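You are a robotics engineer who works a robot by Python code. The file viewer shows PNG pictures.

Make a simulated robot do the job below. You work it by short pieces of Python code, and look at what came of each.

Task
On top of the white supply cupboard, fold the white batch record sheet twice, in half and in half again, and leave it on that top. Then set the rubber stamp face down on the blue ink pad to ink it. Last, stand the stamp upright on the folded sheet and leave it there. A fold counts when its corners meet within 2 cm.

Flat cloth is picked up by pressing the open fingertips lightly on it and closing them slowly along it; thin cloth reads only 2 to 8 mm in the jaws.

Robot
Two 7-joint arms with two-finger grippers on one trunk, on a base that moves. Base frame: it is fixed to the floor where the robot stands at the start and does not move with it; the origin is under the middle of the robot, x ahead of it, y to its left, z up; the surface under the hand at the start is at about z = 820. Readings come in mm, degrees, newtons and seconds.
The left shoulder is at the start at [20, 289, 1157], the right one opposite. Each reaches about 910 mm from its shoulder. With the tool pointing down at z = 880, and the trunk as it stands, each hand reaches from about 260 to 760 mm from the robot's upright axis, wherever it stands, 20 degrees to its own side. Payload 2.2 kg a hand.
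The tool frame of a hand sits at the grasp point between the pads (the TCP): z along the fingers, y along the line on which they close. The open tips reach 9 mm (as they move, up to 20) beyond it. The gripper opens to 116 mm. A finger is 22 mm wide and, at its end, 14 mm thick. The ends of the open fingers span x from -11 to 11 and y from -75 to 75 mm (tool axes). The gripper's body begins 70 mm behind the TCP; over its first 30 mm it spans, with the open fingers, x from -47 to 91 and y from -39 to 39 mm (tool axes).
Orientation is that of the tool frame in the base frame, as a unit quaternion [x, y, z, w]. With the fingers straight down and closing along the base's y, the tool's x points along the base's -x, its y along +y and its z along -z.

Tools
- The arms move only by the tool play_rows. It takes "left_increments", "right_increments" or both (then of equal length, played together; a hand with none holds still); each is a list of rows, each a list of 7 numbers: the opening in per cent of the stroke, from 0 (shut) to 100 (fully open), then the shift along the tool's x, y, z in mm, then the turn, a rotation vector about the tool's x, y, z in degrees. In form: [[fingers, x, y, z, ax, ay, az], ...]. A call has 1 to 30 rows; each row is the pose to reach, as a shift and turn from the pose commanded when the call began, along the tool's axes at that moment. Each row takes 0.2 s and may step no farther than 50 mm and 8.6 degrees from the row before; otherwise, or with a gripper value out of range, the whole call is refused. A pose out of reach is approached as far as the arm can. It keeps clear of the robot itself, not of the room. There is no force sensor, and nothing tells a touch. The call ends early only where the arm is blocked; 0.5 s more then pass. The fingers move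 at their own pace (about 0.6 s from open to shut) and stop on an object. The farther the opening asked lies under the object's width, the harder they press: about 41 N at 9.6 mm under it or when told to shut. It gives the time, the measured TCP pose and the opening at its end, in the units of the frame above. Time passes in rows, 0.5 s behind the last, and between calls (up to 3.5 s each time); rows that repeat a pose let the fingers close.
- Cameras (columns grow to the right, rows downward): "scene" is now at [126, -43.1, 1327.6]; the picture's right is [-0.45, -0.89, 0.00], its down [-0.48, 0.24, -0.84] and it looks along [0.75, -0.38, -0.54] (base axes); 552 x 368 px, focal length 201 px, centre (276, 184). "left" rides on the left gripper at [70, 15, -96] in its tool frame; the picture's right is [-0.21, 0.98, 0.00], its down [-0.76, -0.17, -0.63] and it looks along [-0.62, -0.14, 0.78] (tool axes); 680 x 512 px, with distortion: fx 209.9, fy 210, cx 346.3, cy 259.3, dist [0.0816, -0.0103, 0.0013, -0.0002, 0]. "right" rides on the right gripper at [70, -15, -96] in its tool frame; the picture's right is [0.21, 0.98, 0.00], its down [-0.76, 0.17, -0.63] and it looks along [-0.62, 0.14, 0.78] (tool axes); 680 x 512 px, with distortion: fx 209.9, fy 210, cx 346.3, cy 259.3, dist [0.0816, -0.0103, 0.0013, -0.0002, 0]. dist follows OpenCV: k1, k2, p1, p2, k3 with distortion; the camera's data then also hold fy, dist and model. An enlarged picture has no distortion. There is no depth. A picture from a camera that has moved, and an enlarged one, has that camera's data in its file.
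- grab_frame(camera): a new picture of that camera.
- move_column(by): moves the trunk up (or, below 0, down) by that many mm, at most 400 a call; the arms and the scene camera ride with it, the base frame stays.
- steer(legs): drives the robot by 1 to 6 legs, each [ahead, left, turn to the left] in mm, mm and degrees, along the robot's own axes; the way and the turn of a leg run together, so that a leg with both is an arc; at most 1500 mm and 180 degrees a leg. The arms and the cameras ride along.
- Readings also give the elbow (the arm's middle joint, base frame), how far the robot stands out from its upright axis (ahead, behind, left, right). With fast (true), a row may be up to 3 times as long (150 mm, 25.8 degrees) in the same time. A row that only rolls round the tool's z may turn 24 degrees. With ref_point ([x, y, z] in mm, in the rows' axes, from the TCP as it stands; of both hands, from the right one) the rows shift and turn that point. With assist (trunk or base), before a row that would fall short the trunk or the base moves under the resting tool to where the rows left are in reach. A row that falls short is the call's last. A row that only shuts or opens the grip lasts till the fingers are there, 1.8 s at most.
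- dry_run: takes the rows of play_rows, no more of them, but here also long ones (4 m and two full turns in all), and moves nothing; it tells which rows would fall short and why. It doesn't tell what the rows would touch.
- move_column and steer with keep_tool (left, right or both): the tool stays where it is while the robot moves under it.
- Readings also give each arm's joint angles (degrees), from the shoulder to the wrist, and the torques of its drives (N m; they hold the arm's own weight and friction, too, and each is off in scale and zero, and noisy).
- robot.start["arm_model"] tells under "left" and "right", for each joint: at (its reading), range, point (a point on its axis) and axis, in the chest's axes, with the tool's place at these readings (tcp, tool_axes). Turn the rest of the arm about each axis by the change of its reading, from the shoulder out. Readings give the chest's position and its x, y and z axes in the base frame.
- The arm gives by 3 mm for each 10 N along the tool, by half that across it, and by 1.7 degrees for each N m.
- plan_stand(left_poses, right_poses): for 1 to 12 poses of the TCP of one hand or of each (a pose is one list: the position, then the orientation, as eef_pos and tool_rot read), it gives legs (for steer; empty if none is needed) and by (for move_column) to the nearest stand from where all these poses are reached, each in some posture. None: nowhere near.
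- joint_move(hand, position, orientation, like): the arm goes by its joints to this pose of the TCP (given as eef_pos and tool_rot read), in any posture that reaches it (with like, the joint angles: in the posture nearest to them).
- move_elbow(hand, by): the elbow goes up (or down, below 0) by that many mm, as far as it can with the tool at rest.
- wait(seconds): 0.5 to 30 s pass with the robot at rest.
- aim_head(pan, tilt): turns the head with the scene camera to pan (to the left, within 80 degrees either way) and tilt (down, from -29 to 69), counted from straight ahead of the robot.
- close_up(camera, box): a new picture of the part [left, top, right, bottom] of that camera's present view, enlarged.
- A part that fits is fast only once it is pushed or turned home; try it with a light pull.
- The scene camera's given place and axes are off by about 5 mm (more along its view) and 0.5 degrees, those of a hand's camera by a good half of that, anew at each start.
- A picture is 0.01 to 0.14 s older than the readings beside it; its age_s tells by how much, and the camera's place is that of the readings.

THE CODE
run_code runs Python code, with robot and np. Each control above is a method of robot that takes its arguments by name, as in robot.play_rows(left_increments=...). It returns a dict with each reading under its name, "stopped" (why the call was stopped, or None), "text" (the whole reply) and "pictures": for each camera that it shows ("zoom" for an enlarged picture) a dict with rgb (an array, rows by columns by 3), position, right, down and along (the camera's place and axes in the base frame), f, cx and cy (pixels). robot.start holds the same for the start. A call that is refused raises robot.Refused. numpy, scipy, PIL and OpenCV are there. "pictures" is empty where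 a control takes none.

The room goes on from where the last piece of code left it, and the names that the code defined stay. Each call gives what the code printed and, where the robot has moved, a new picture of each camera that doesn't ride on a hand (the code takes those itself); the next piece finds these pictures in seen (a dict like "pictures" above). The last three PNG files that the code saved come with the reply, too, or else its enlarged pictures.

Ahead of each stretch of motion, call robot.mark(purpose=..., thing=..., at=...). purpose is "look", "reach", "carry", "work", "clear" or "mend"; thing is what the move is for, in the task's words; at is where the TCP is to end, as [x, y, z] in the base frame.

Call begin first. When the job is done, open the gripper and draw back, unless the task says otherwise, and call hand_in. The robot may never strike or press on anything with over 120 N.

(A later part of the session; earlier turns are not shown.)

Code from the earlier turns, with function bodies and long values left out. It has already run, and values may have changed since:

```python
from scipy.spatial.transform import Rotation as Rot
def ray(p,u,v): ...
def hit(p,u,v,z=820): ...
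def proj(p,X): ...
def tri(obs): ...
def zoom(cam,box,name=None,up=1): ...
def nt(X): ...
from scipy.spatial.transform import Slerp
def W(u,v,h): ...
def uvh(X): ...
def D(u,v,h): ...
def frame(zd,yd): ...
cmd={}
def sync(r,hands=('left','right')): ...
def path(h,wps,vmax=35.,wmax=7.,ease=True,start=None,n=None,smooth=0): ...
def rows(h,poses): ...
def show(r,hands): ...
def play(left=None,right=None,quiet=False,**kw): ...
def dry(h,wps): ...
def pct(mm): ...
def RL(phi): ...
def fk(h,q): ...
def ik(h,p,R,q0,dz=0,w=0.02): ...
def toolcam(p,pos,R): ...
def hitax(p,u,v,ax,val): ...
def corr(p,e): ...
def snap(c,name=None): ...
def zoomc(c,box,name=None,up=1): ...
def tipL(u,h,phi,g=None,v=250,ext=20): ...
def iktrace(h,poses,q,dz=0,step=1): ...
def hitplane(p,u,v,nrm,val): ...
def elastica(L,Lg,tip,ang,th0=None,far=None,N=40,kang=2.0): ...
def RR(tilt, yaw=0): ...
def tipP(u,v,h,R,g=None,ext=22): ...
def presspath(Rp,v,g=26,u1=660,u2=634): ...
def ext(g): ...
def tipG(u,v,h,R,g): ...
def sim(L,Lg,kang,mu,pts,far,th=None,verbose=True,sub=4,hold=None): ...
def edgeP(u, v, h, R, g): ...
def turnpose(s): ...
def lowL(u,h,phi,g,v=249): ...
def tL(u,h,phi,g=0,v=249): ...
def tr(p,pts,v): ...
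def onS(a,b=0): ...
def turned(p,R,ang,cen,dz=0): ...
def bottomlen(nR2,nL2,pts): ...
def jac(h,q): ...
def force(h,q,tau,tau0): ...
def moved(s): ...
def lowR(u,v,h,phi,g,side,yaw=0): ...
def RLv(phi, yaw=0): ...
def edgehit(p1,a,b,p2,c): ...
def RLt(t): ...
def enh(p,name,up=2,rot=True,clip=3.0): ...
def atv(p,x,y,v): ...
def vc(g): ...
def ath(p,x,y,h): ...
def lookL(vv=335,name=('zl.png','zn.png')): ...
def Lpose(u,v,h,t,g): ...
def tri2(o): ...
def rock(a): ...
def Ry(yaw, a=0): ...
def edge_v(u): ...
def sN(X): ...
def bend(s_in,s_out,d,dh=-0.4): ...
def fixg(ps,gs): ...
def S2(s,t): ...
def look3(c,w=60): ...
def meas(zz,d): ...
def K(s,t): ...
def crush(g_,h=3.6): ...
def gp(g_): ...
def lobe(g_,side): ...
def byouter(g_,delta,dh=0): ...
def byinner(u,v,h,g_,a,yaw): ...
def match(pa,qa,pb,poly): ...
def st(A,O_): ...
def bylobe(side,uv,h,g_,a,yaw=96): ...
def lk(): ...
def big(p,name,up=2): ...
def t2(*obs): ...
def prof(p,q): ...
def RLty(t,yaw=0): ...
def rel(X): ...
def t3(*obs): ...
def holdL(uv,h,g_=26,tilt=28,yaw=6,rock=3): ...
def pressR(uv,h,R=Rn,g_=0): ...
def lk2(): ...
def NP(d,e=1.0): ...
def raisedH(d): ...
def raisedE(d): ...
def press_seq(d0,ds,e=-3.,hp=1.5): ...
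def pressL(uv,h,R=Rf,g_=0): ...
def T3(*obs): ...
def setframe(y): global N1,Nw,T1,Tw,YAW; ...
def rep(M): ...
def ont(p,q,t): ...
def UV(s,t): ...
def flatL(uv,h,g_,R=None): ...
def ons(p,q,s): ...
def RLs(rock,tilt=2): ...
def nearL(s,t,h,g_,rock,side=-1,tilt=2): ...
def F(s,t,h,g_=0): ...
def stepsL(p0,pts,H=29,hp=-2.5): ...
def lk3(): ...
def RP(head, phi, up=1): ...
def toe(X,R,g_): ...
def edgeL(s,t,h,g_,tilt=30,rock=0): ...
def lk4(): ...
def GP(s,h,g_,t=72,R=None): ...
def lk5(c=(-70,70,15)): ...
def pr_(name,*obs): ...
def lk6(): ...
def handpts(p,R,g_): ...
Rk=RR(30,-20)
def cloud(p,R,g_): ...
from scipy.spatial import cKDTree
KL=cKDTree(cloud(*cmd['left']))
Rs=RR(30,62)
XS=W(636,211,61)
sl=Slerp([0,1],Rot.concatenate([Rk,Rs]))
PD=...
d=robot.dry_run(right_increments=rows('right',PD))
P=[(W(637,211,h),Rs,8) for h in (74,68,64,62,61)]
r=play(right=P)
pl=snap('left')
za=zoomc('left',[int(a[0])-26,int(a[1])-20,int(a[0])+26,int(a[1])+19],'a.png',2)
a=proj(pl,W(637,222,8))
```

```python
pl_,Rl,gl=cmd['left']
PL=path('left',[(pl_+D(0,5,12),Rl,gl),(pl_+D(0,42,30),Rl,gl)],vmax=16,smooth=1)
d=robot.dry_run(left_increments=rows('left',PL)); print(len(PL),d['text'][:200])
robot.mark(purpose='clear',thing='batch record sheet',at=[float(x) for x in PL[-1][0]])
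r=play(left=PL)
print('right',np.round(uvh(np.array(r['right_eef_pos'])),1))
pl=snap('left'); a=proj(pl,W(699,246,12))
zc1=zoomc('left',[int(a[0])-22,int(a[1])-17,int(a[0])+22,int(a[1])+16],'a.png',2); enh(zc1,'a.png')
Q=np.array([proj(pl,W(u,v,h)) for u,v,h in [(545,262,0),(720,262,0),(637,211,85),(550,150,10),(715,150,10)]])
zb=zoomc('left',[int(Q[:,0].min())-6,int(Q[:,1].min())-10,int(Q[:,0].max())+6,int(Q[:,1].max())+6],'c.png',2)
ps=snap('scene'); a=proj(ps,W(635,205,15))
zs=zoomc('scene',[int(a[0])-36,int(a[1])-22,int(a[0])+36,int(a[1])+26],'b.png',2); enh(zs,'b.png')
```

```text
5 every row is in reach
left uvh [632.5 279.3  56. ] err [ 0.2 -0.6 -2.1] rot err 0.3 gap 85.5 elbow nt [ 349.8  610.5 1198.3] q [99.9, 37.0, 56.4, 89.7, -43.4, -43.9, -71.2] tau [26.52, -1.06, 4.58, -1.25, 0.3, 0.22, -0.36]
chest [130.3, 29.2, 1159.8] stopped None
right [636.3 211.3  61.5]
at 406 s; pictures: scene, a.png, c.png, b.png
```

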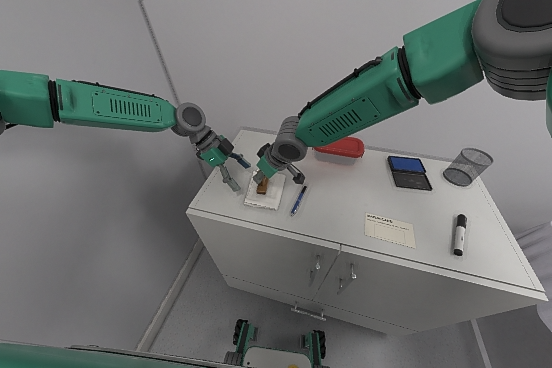

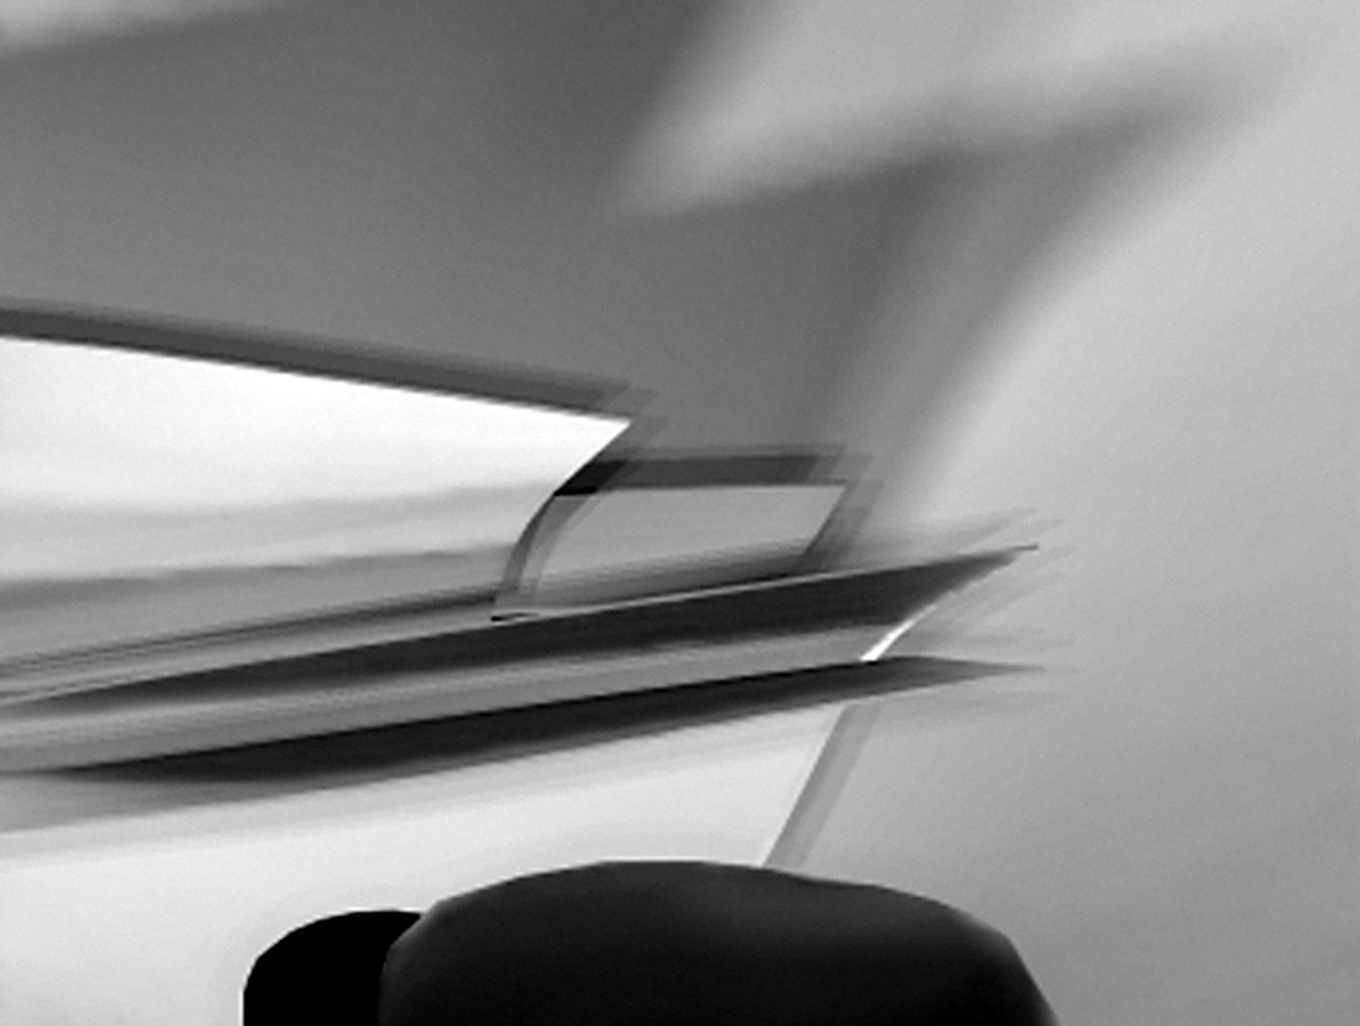

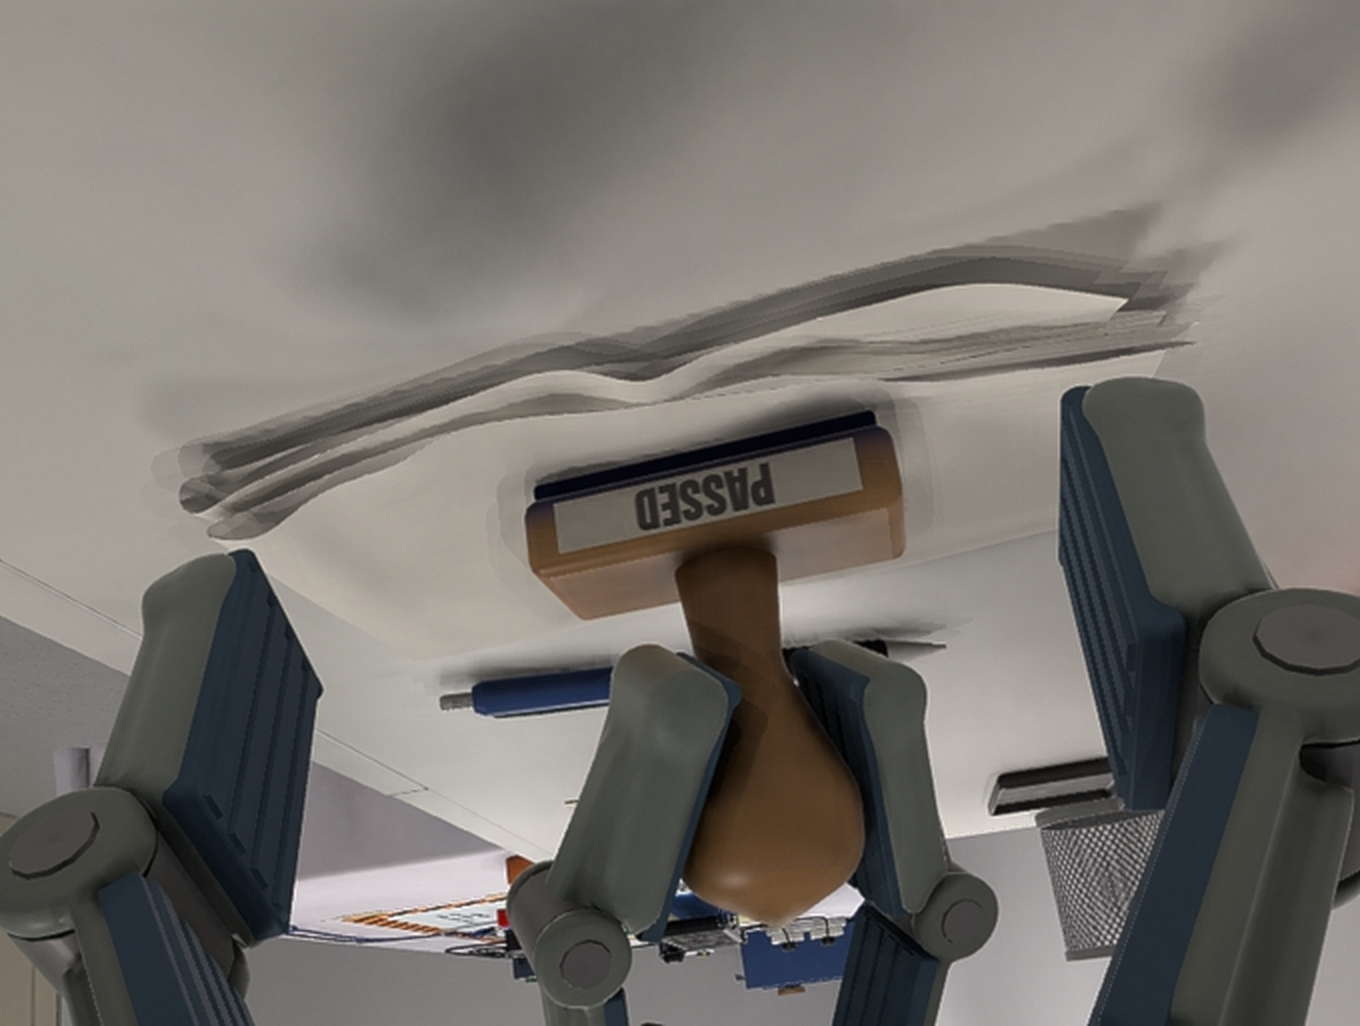

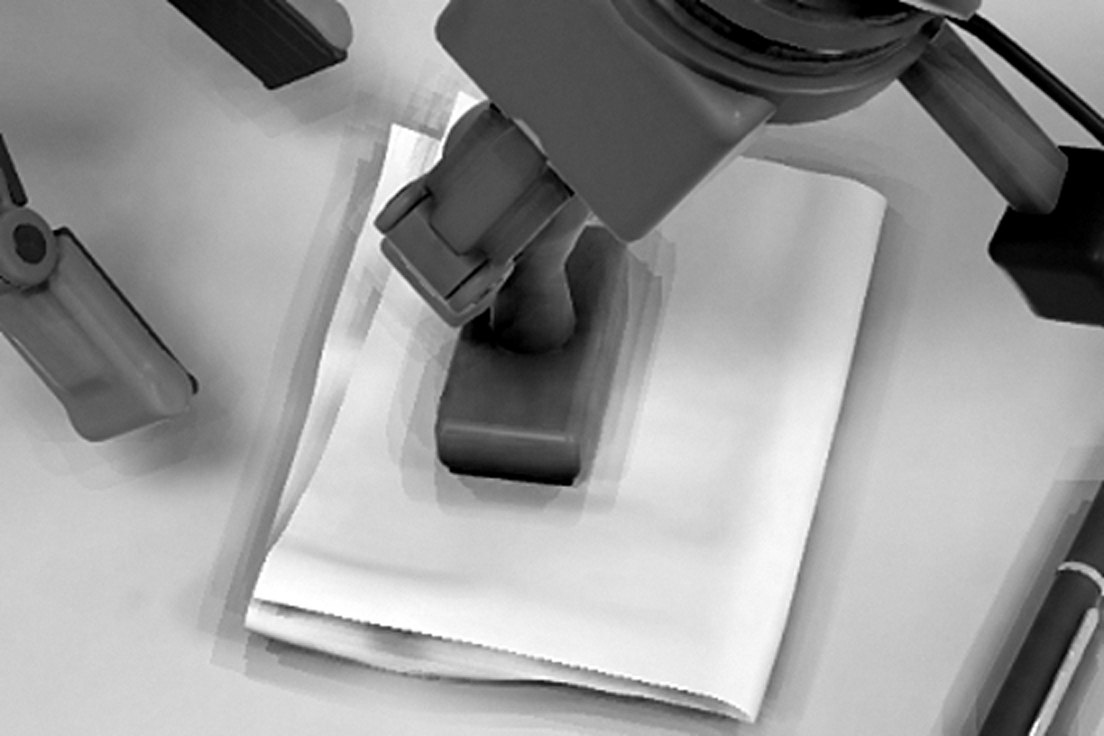

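```python
L1=pr_('L1',(zs,(459,92)),(zc1,(1046,668)))
L3=pr_('L3',(zs,(391,124)),(zc1,(630,421)))
print('13',np.linalg.norm(L1-L3))
for nm,q in (('L2',(1037,547)),('L4',(847,482))):
    for h in (4,7,10,13,16):
        X=hit(zc1,q[0]/2,q[1]/2,816+h); print(nm,h,np.round(uvh(X),1),'to L1',round(np.linalg.norm(X-L1),1),'to L3',round(np.linalg.norm(X-L3),1))
E1=pr_('crease end top',(zs,(255,597)),(zb,(209,534)))
E2=pr_('crease end bottom',(zs,(246,622)),(zb,(188,512)))
print(np.linalg.norm(E1-E2))
```

```text
L1 [705.7 244.5  16.1] [0.7 0.7]
L3 [694.3 257.2  14.6] [0.7 0.7]
13 17.162766814700575
L2 4 [713.4 226.3   4. ] to L1 23.2 to L3 37.9
L2 7 [711.3 232.    7. ] to L1 16.4 to L3 31.4
L2 10 [709.2 237.8  10. ] to L1 9.7 to L3 24.9
L2 13 [707.  243.5  13. ] to L1 3.5 to L3 18.8
L2 16 [704.9 249.3  16. ] to L1 4.9 to L3 13.3
L4 4 [707.4 231.9   4. ] to L1 17.6 to L3 30.5
L4 7 [705.5 237.4   7. ] to L1 11.5 to L3 24.0
L4 10 [703.6 243.   10. ] to L1 6.6 to L3 17.6
L4 13 [701.6 248.6  13. ] to L1 6.5 to L3 11.5
L4 16 [699.7 254.1  16. ] to L1 11.3 to L3 6.4
crease end top [562.4 248.   15.1] [1.2 1.2]
crease end bottom [559.3 249.1  11.2] [1.5 1.5]
5.147468750759877
at 406 s; pictures: none, as the robot has not moved
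```

```python
pr=snap('right'); a=proj(pr,W(700,248,13)); print(a, np.round(uvh(np.array(pr['position'])),0))
zr=zoomc('right',[int(a[0])-18,int(a[1])-14,int(a[0])+18,int(a[1])+13],'c.png',2); enh(zr,'c.png')
a=proj(ps,W(700,248,13))
zs2=zoomc('scene',[int(a[0])-9,int(a[1])-6,int(a[0])+9,int(a[1])+6],'b.png',2); enh(zs2,'b.png')
print(2*proj(zr,L1),2*proj(zr,L3))
```

```text
[297.8 219.8] [599. 107. 110.]
[425.  599.6] [1044.5  775.5]
at 406 s; pictures: c.png, b.png
```

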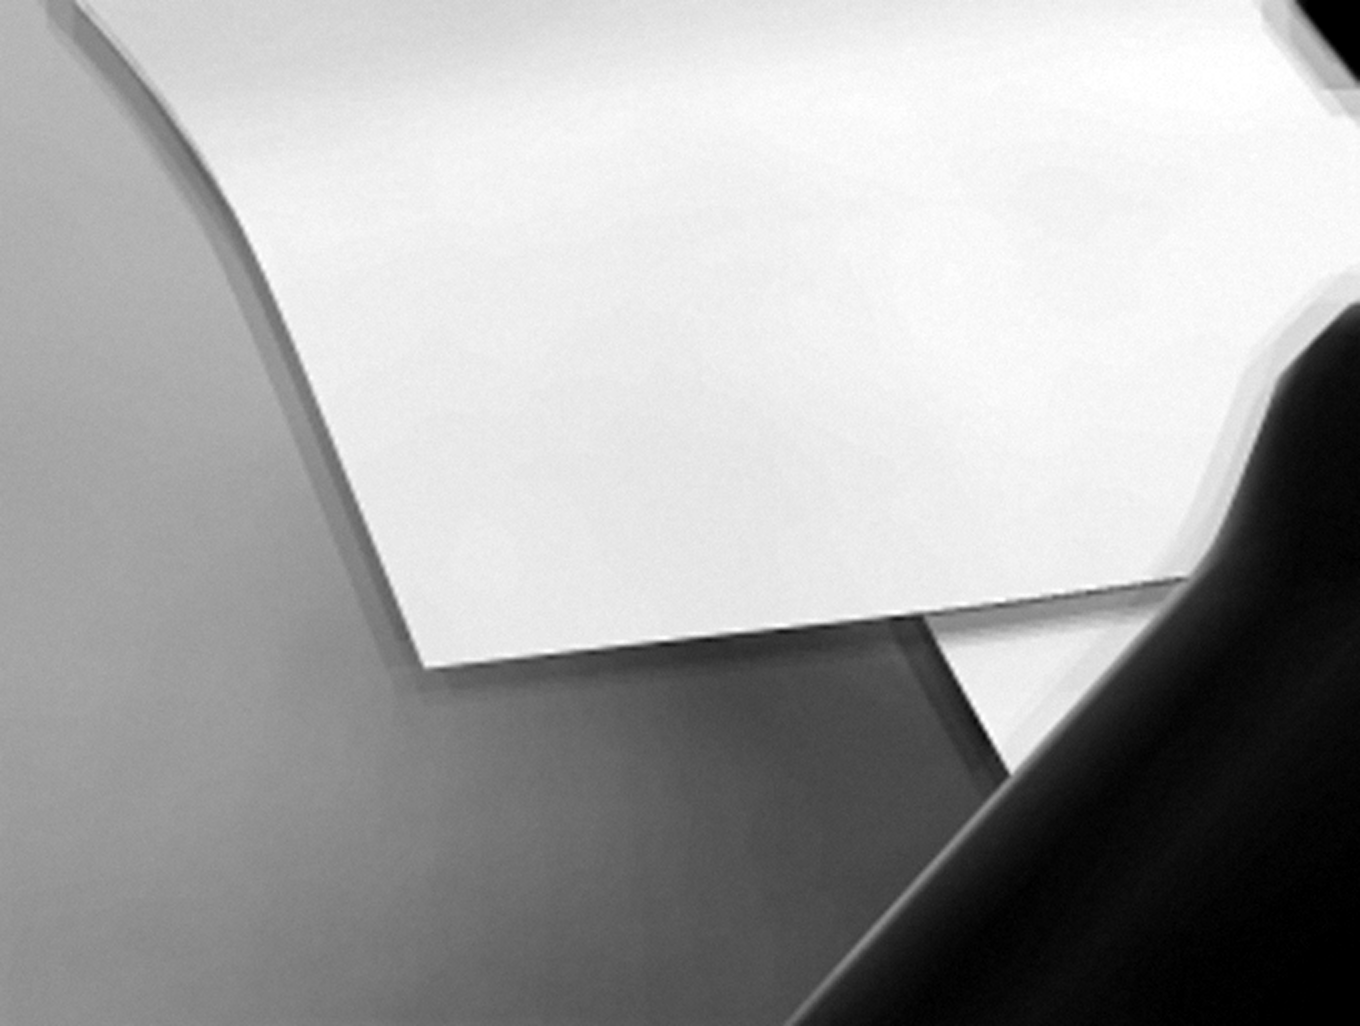

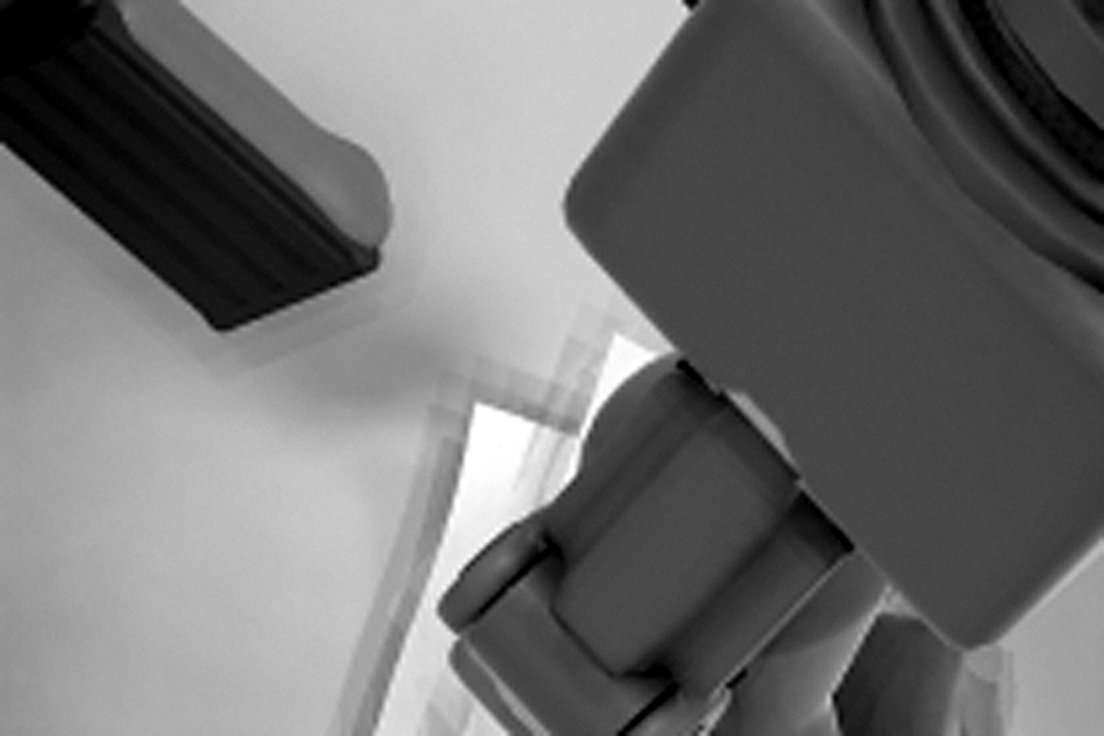

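```python
L1r=pr_('L1 right+left',(zr,(425,668)),(zc1,(1046,668)))
pl_,Rl,gl=cmd['left']
PL=path('left',[(pl_+D(-62,4,10),Rl,gl)],vmax=24)
iktrace('left',PL,np.array([99.9, 37.0, 56.4, 89.7, -43.4, -43.9, -71.2]),step=9)
KR=cKDTree(cloud(*cmd['right'])); print([round(KR.query(cloud(*p))[0].min()) for p in PL])
d=robot.dry_run(left_increments=rows('left',PL)); print(len(PL),d['text'][:200])
robot.mark(purpose='look',thing='corners of the batch record sheet',at=[float(x) for x in PL[-1][0]])
r=play(left=PL)
pl=snap('left'); a=proj(pl,W(700,249,13))
zc2=zoomc('left',[int(a[0])-20,int(a[1])-15,int(a[0])+20,int(a[1])+15],'a.png',2); enh(zc2,'a.png')
```

```text
L1 right+left [705.9 245.6  17.3] [0.2 0.2]
0 [100.4  37.6  56.2  90.4 -43.5 -44.2 -71. ] 0.0 [ 345.3  612.8 1194.7]
4 [105.7  43.   51.7 103.6 -47.8 -38.9 -65.3] 0.0 [ 316.6  637.4 1214.9]
[40, 34, 28, 29, 29]
5 every row is in reach
left uvh [569.3 282.8  66.4] err [-1.1 -1.1 -1.7] rot err 0.2 gap 85.5 elbow nt [ 317.   635.8 1224.8] q [106.4, 42.6, 50.4, 104.8, -47.9, -37.2, -64.8] tau [23.4, -1.75, 5.05, -0.93, 0.34, 0.38, -0.26]
chest [131.3, 29.4, 1160.7] stopped None
at 407 s; pictures: scene, a.png
```

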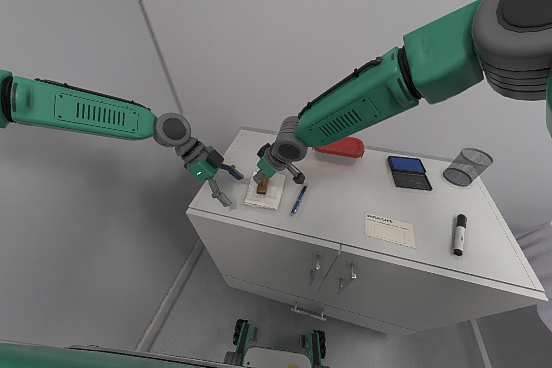

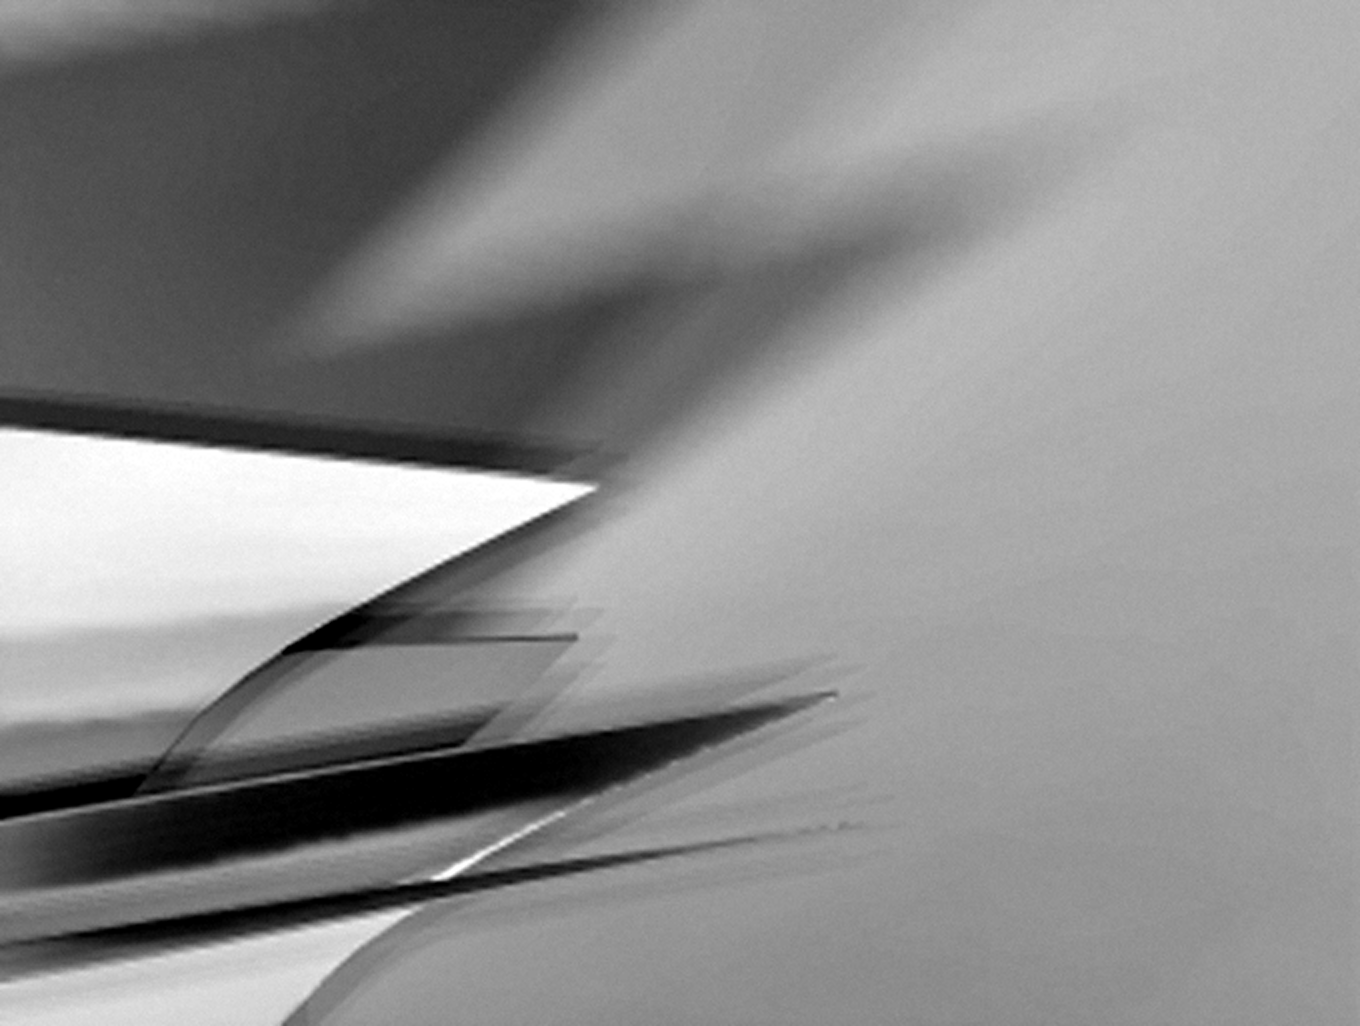

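```python
def four(pa,qa,pb,qb):
    C={}
    for nm in ('L1','L2','L3','L4'): C[nm]=pr_(nm,(pa,qa[nm]),(pb,qb[nm]))
    ks=list(C)
    print({a+b:round(float(np.linalg.norm(C[a]-C[b])),1) for i,a in enumerate(ks) for b in ks[i+1:]})
    return C
q1={'L1':(1048,668),'L2':(1037,547),'L3':(630,421),'L4':(847,482)}
q2={'L1':(862,823),'L2':(837,693),'L3':(598,488),'L4':(578,637)}
C=four(zc1,q1,zc2,q2)
```

```text
L1 [708.  239.4  14.7] [0.6 0.6]
L2 [708.5 239.6  11.6] [0.6 0.6]
L3 [696.2 252.4  13.1] [0.6 0.6]
L4 [705.1 238.5   8.2] [0.6 0.6]
{'L1L2': 3.2, 'L1L3': 17.6, 'L1L4': 7.1, 'L2L3': 17.8, 'L2L4': 4.9, 'L3L4': 17.3}
at 407 s; pictures: none, as the robot has not moved
```

```python
p,R,_=cmd['right']
P=[(p,R,g_) for g_ in (13,17,21,27,36,48)]
KL=cKDTree(cloud(*cmd['left'])); print(round(KL.query(cloud(*P[-1]))[0].min()))
robot.mark(purpose='clear',thing='rubber stamp',at=[float(x) for x in p])
r=play(right=P)
pl=snap('left'); a=proj(pl,W(700,249,13))
zc2=zoomc('left',[int(a[0])-20,int(a[1])-15,int(a[0])+20,int(a[1])+15],'a.png',2); enh(zc2,'a.png')
Q=np.array([proj(pl,W(u,v,h)) for u,v,h in [(545,262,0),(720,262,0),(637,211,85),(550,150,10),(715,150,10)]])
zb=zoomc('left',[int(Q[:,0].min())-6,int(Q[:,1].min())-10,int(Q[:,0].max())+6,int(Q[:,1].max())+6],'b.png',2)
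zr=zoomc('right',[240,130,470,330],'c.png',2)
```

```text
20
right uvh [636.4 211.2  61.9] err [-0.6  0.2  0.9] rot err 0.4 gap 54.0 elbow nt [ 486.1  -79.5 1288.7] q [113.9, -8.6, 40.6, 85.9, -68.6, -16.3, 24.9] tau [22.09, 3.93, 5.73, -5.46, -0.12, 0.68, 0.07]
chest [131.4, 29.4, 1160.7] stopped None
at 409 s; pictures: scene, a.png, b.png, c.png
```

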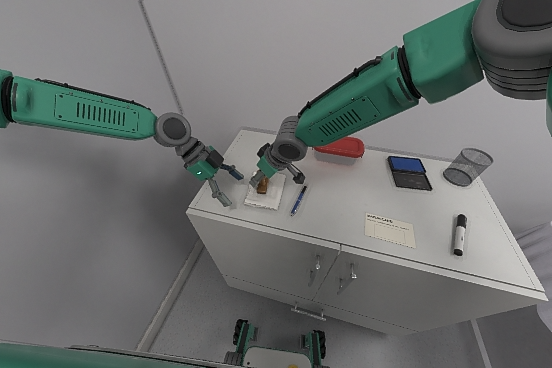

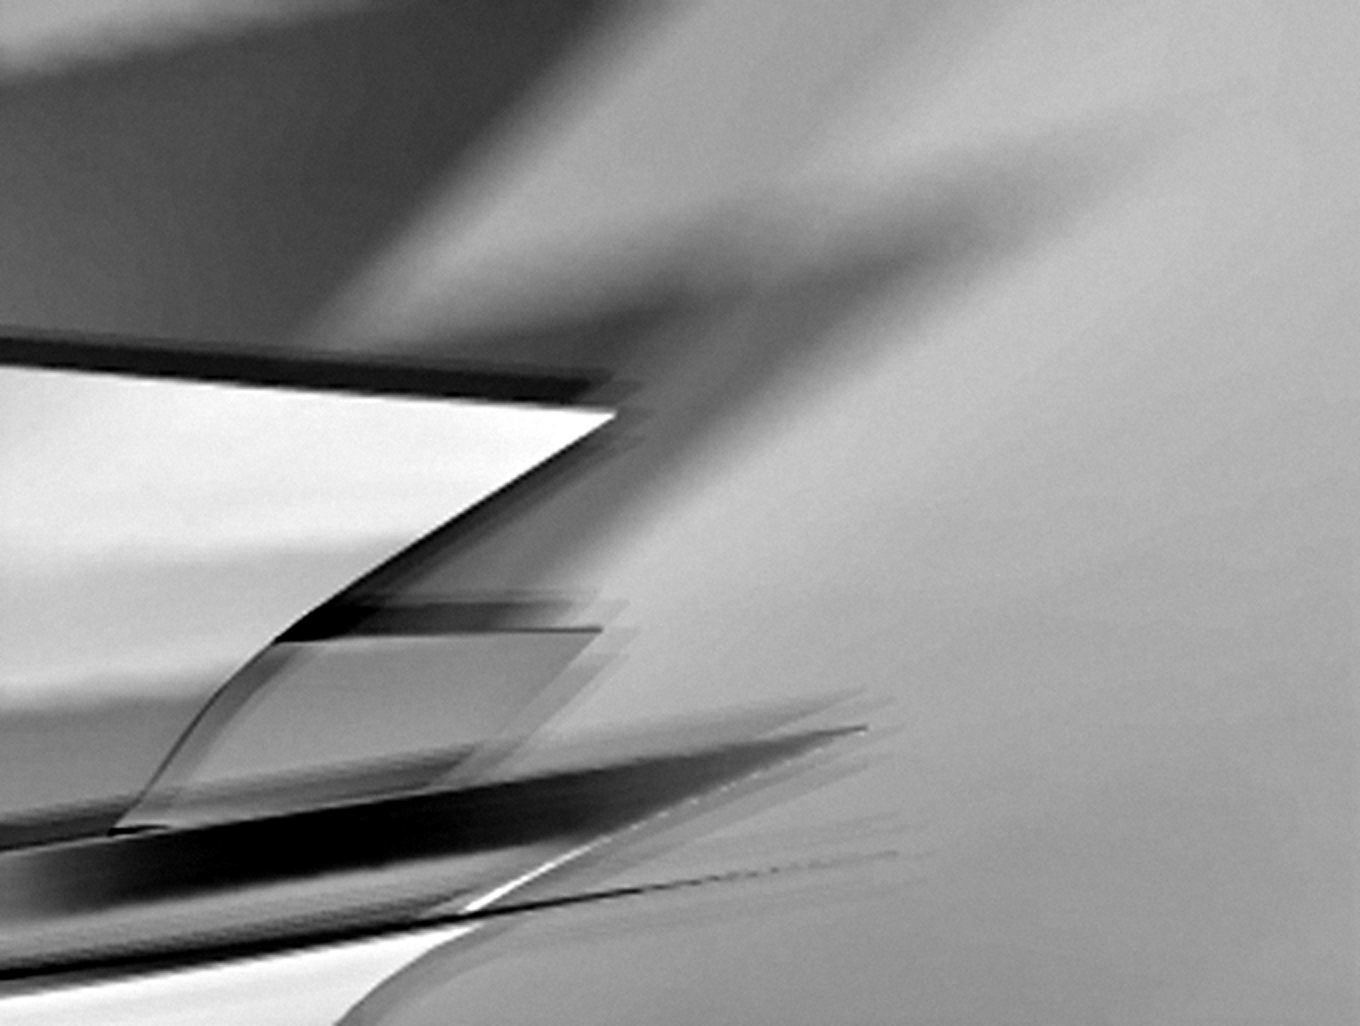

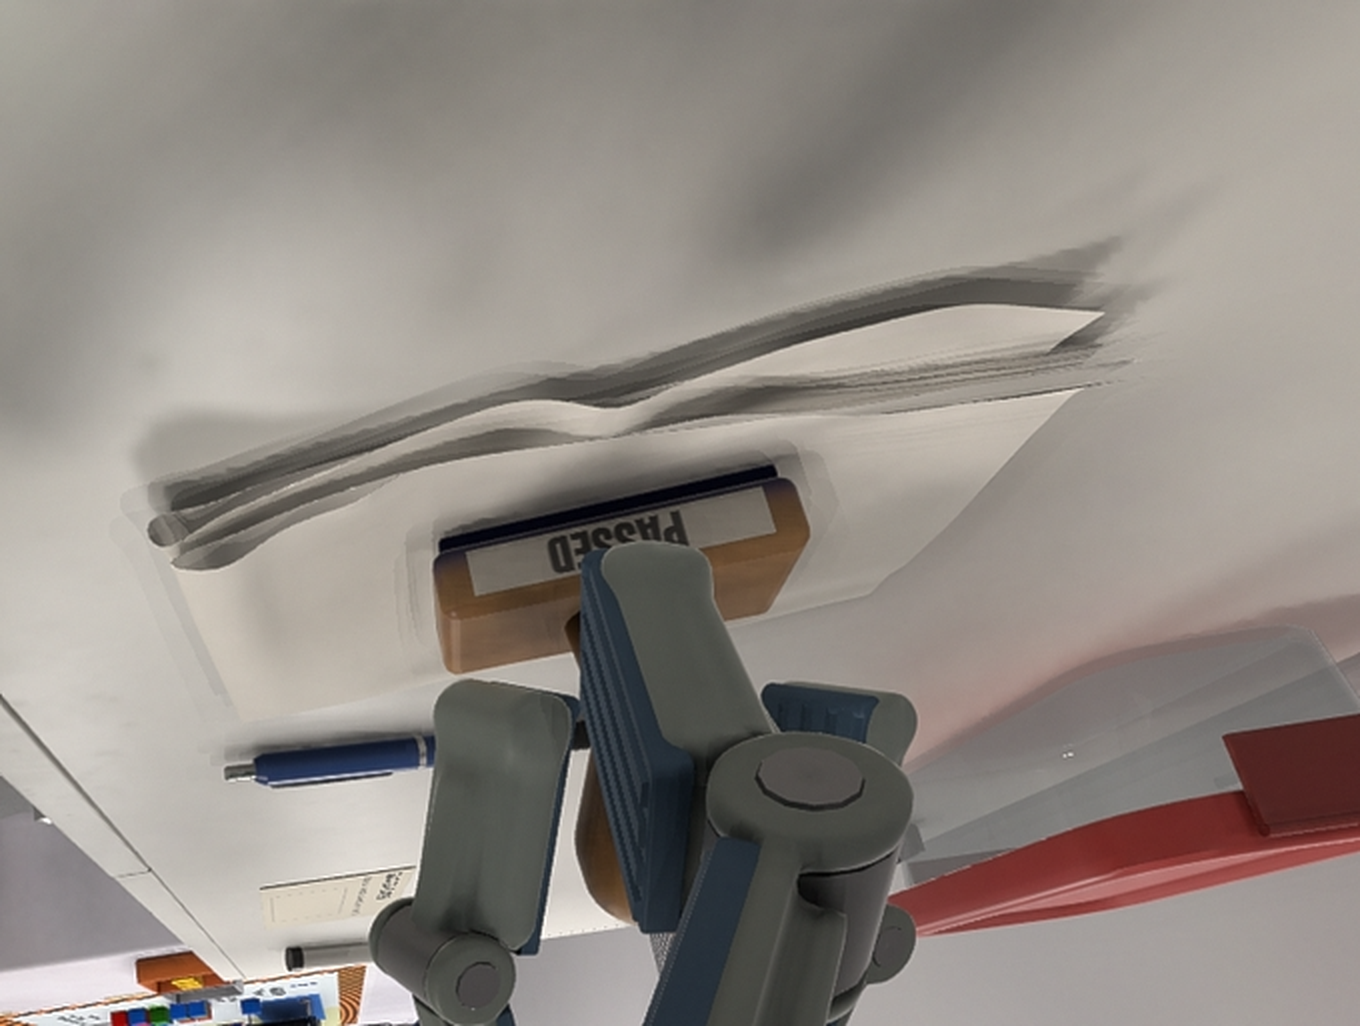

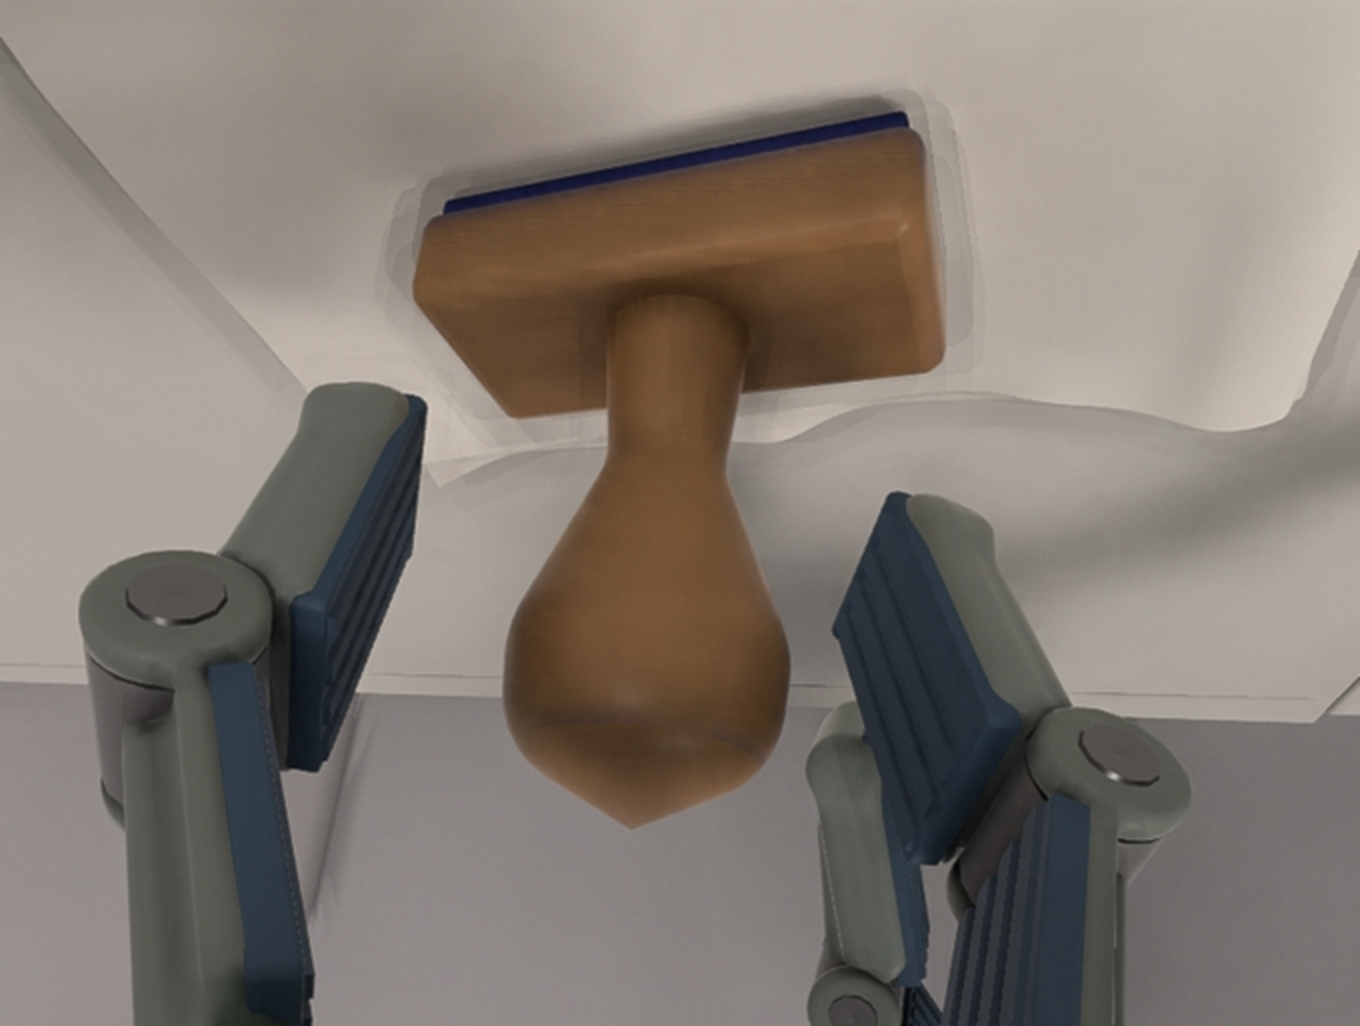

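```python
pr=snap('right'); a=proj(pr,W(700,248,13))
zr=zoomc('right',[int(a[0])-18,int(a[1])-14,int(a[0])+22,int(a[1])+16],'c.png',2); enh(zr,'c.png')
ps=snap('scene'); a=proj(ps,W(700,248,13))
zs2=zoomc('scene',[int(a[0])-9,int(a[1])-6,int(a[0])+9,int(a[1])+6],'b.png',2); enh(zs2,'b.png')
pl=snap('left'); a=proj(pl,W(700,249,13))
zc2=zoomc('left',[int(a[0])-20,int(a[1])-15,int(a[0])+20,int(a[1])+15],'a.png',2); enh(zc2,'a.png')
```

```text
at 409 s; pictures: c.png, b.png, a.png
```

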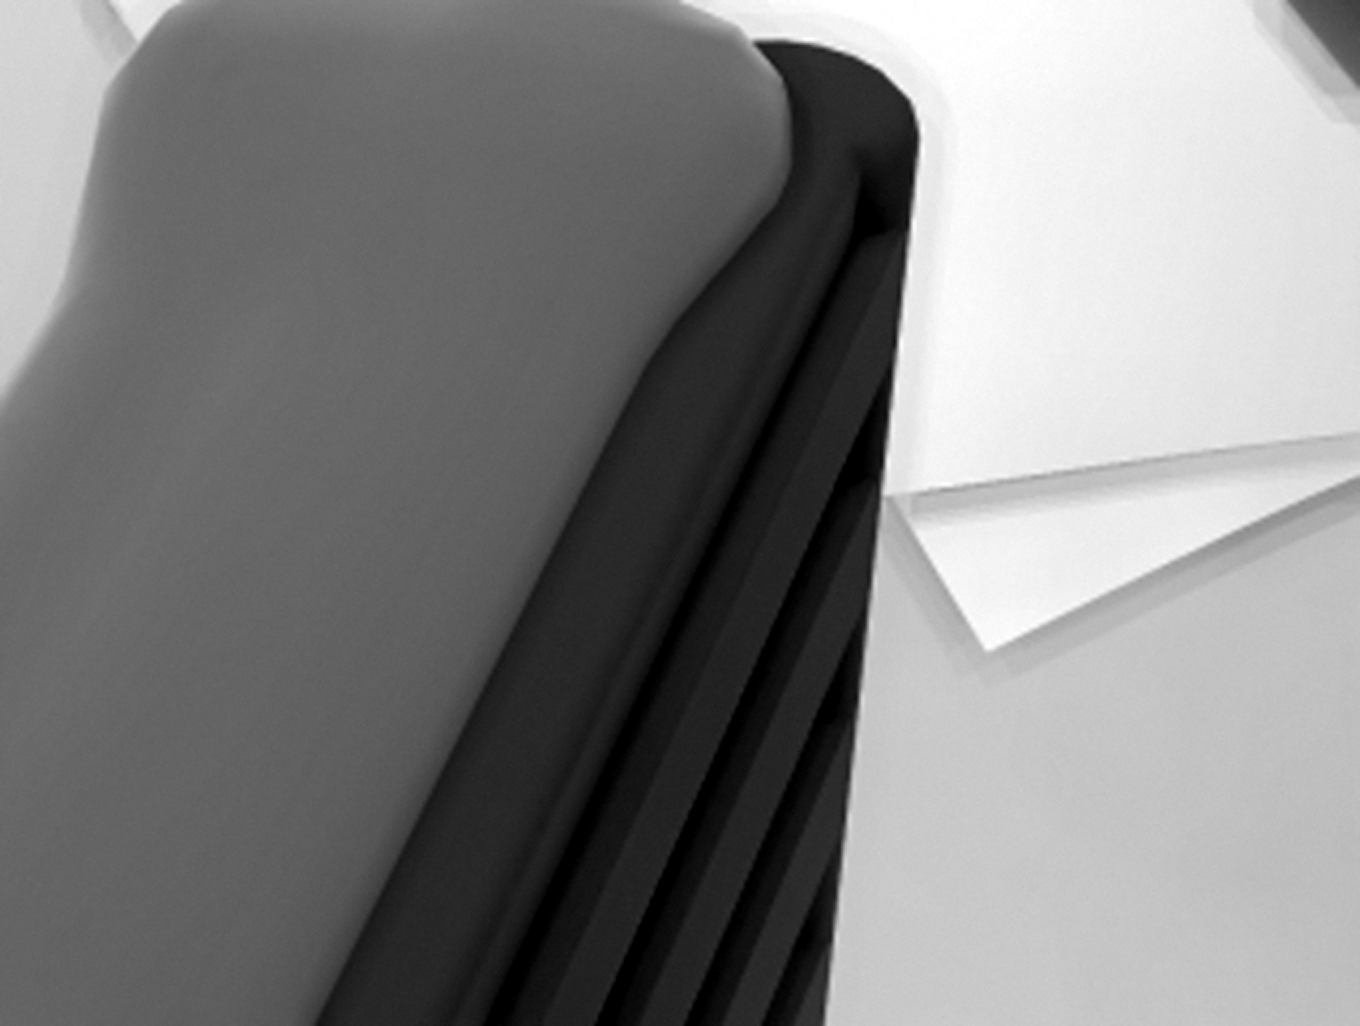

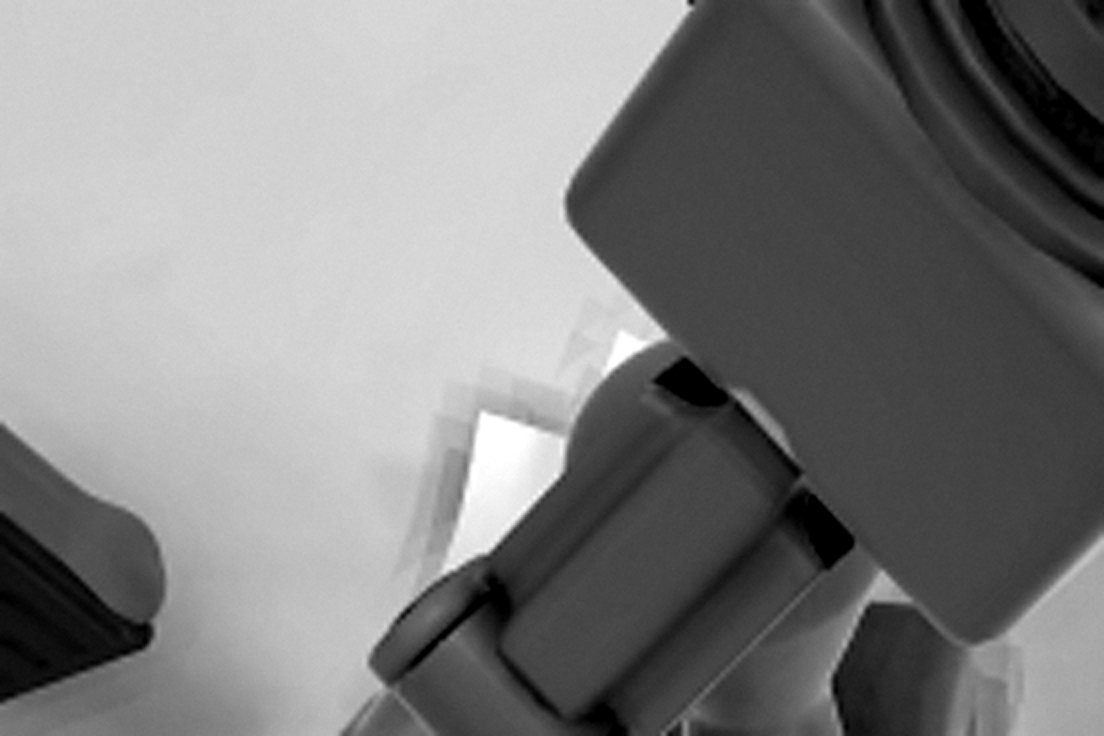

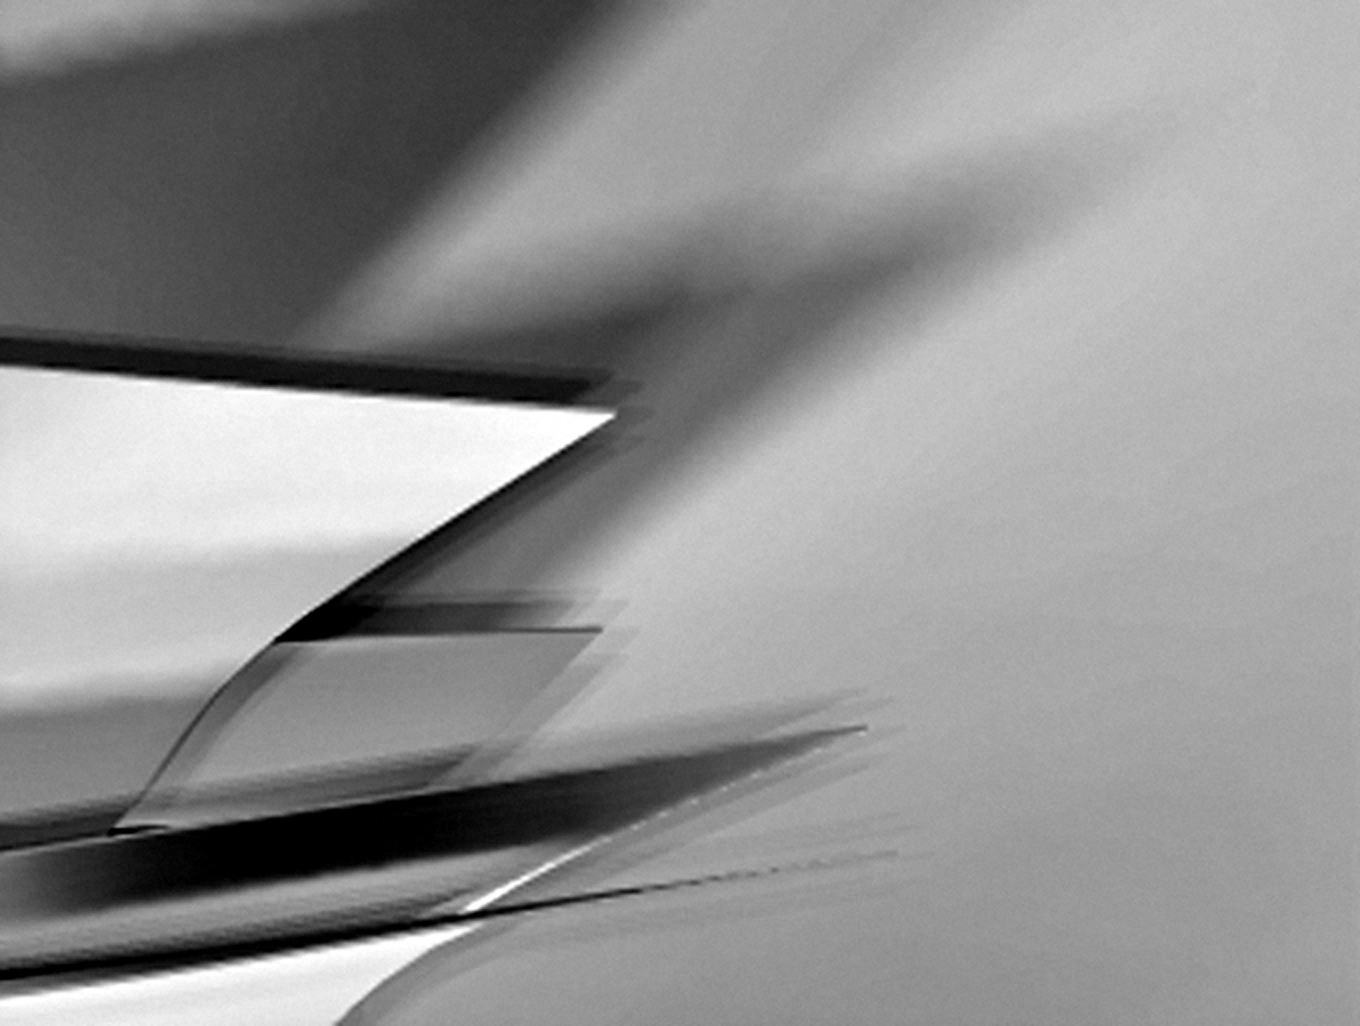

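```python
L1=pr_('L1 s+l',(zs2,(619,331)),(zc2,(898,853)))
L3=pr_('L3 s+l',(zs2,(480,409)),(zc2,(618,412)))
L3r=pr_('L3 r+l',(zr,(987,652)),(zc2,(618,412)))
print('13',np.linalg.norm(L1-L3))
# L2 and L4: on their left-camera rays, at the earlier offset from L1
def onray(p,q,X0):
    o,d_=ray(p,q[0]/2,q[1]/2); d_=d_/np.linalg.norm(d_); X=o+d_*((X0-o)@d_); return X,np.linalg.norm(X-X0)
L2,e2=onray(zc2,(867,727),L1+(C['L2']-C['L1'])); L4,e4=onray(zc2,(601,628),L1+(C['L4']-C['L1'])-D(0,0,1))
print(np.round(uvh(L2),1),e2,np.round(uvh(L4),1),e4)
for a,b,n in ((L1,L2,'12'),(L1,L3,'13'),(L1,L4,'14'),(L2,L3,'23'),(L2,L4,'24'),(L3,L4,'34')): print(n,round(np.linalg.norm(a-b),1))
```

```text
L1 s+l [704.2 243.9  17.9] [0.4 0.4]
L3 s+l [693.3 256.6  14.2] [0.3 0.3]
L3 r+l [693.7 256.2  13.9] [0.3 0.3]
13 17.172097100210767
[704.9 244.   15.2] 0.48458994622286833 [701.8 243.   11. ] 0.7376982450722578
12 2.8
13 17.2
14 7.4
23 17.2
24 5.3
34 16.4
at 409 s; pictures: none, as the robot has not moved
```

```python
p,R,g_=cmd['right']; zt=R.apply([0,0,1])
PRc=path('right',[(p-60*zt,R,52),(p-150*zt+D(0,-25,0),R,75)],vmax=26,smooth=1)
pl_,Rl,gl=cmd['left']
PLc=path('left',[(W(590,290,175),RLty(24,-1.6),gl)],n=len(PRc))
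iktrace('left',PLc,np.array([106.4, 42.6, 50.4, 104.8, -47.9, -37.2, -64.8]),step=2)
print([round(cKDTree(cloud(*a)).query(cloud(*b))[0].min()) for a,b in zip(PLc,PRc)])
print([round(np.linalg.norm(cloud(*b)-W(636.5,211,66),axis=1).min()-16) for b in PRc])
d=robot.dry_run(left_increments=rows('left',PLc),right_increments=rows('right',PRc)); print(len(PRc),d['text'][:200])
```

```text
0 [107.3  42.5  50.8 103.7 -47.2 -39.2 -64.9] 0.0 [ 317.2  635.1 1222.8]
2 [112.2  41.1  50.  104.  -47.6 -42.6 -61.2] 0.0 [ 316.2  628.4 1248.2]
4 [117.   39.6  49.7 103.5 -47.5 -46.7 -58.2] 0.0 [ 314.2  620.  1273.4]
6 [120.9  37.9  49.8 102.4 -47.  -50.9 -56.1] 0.0 [ 312.1  611.2 1294.7]
7 [121.7  37.6  49.9 102.1 -46.9 -51.8 -55.7] 0.0 [ 311.6  609.1 1299.1]
[25, 36, 51, 69, 86, 96, 106, 114]
[14, 14, 27, 49, 72, 95, 115, 128]
8 every row is in reach
at 409 s; pictures: scene
```

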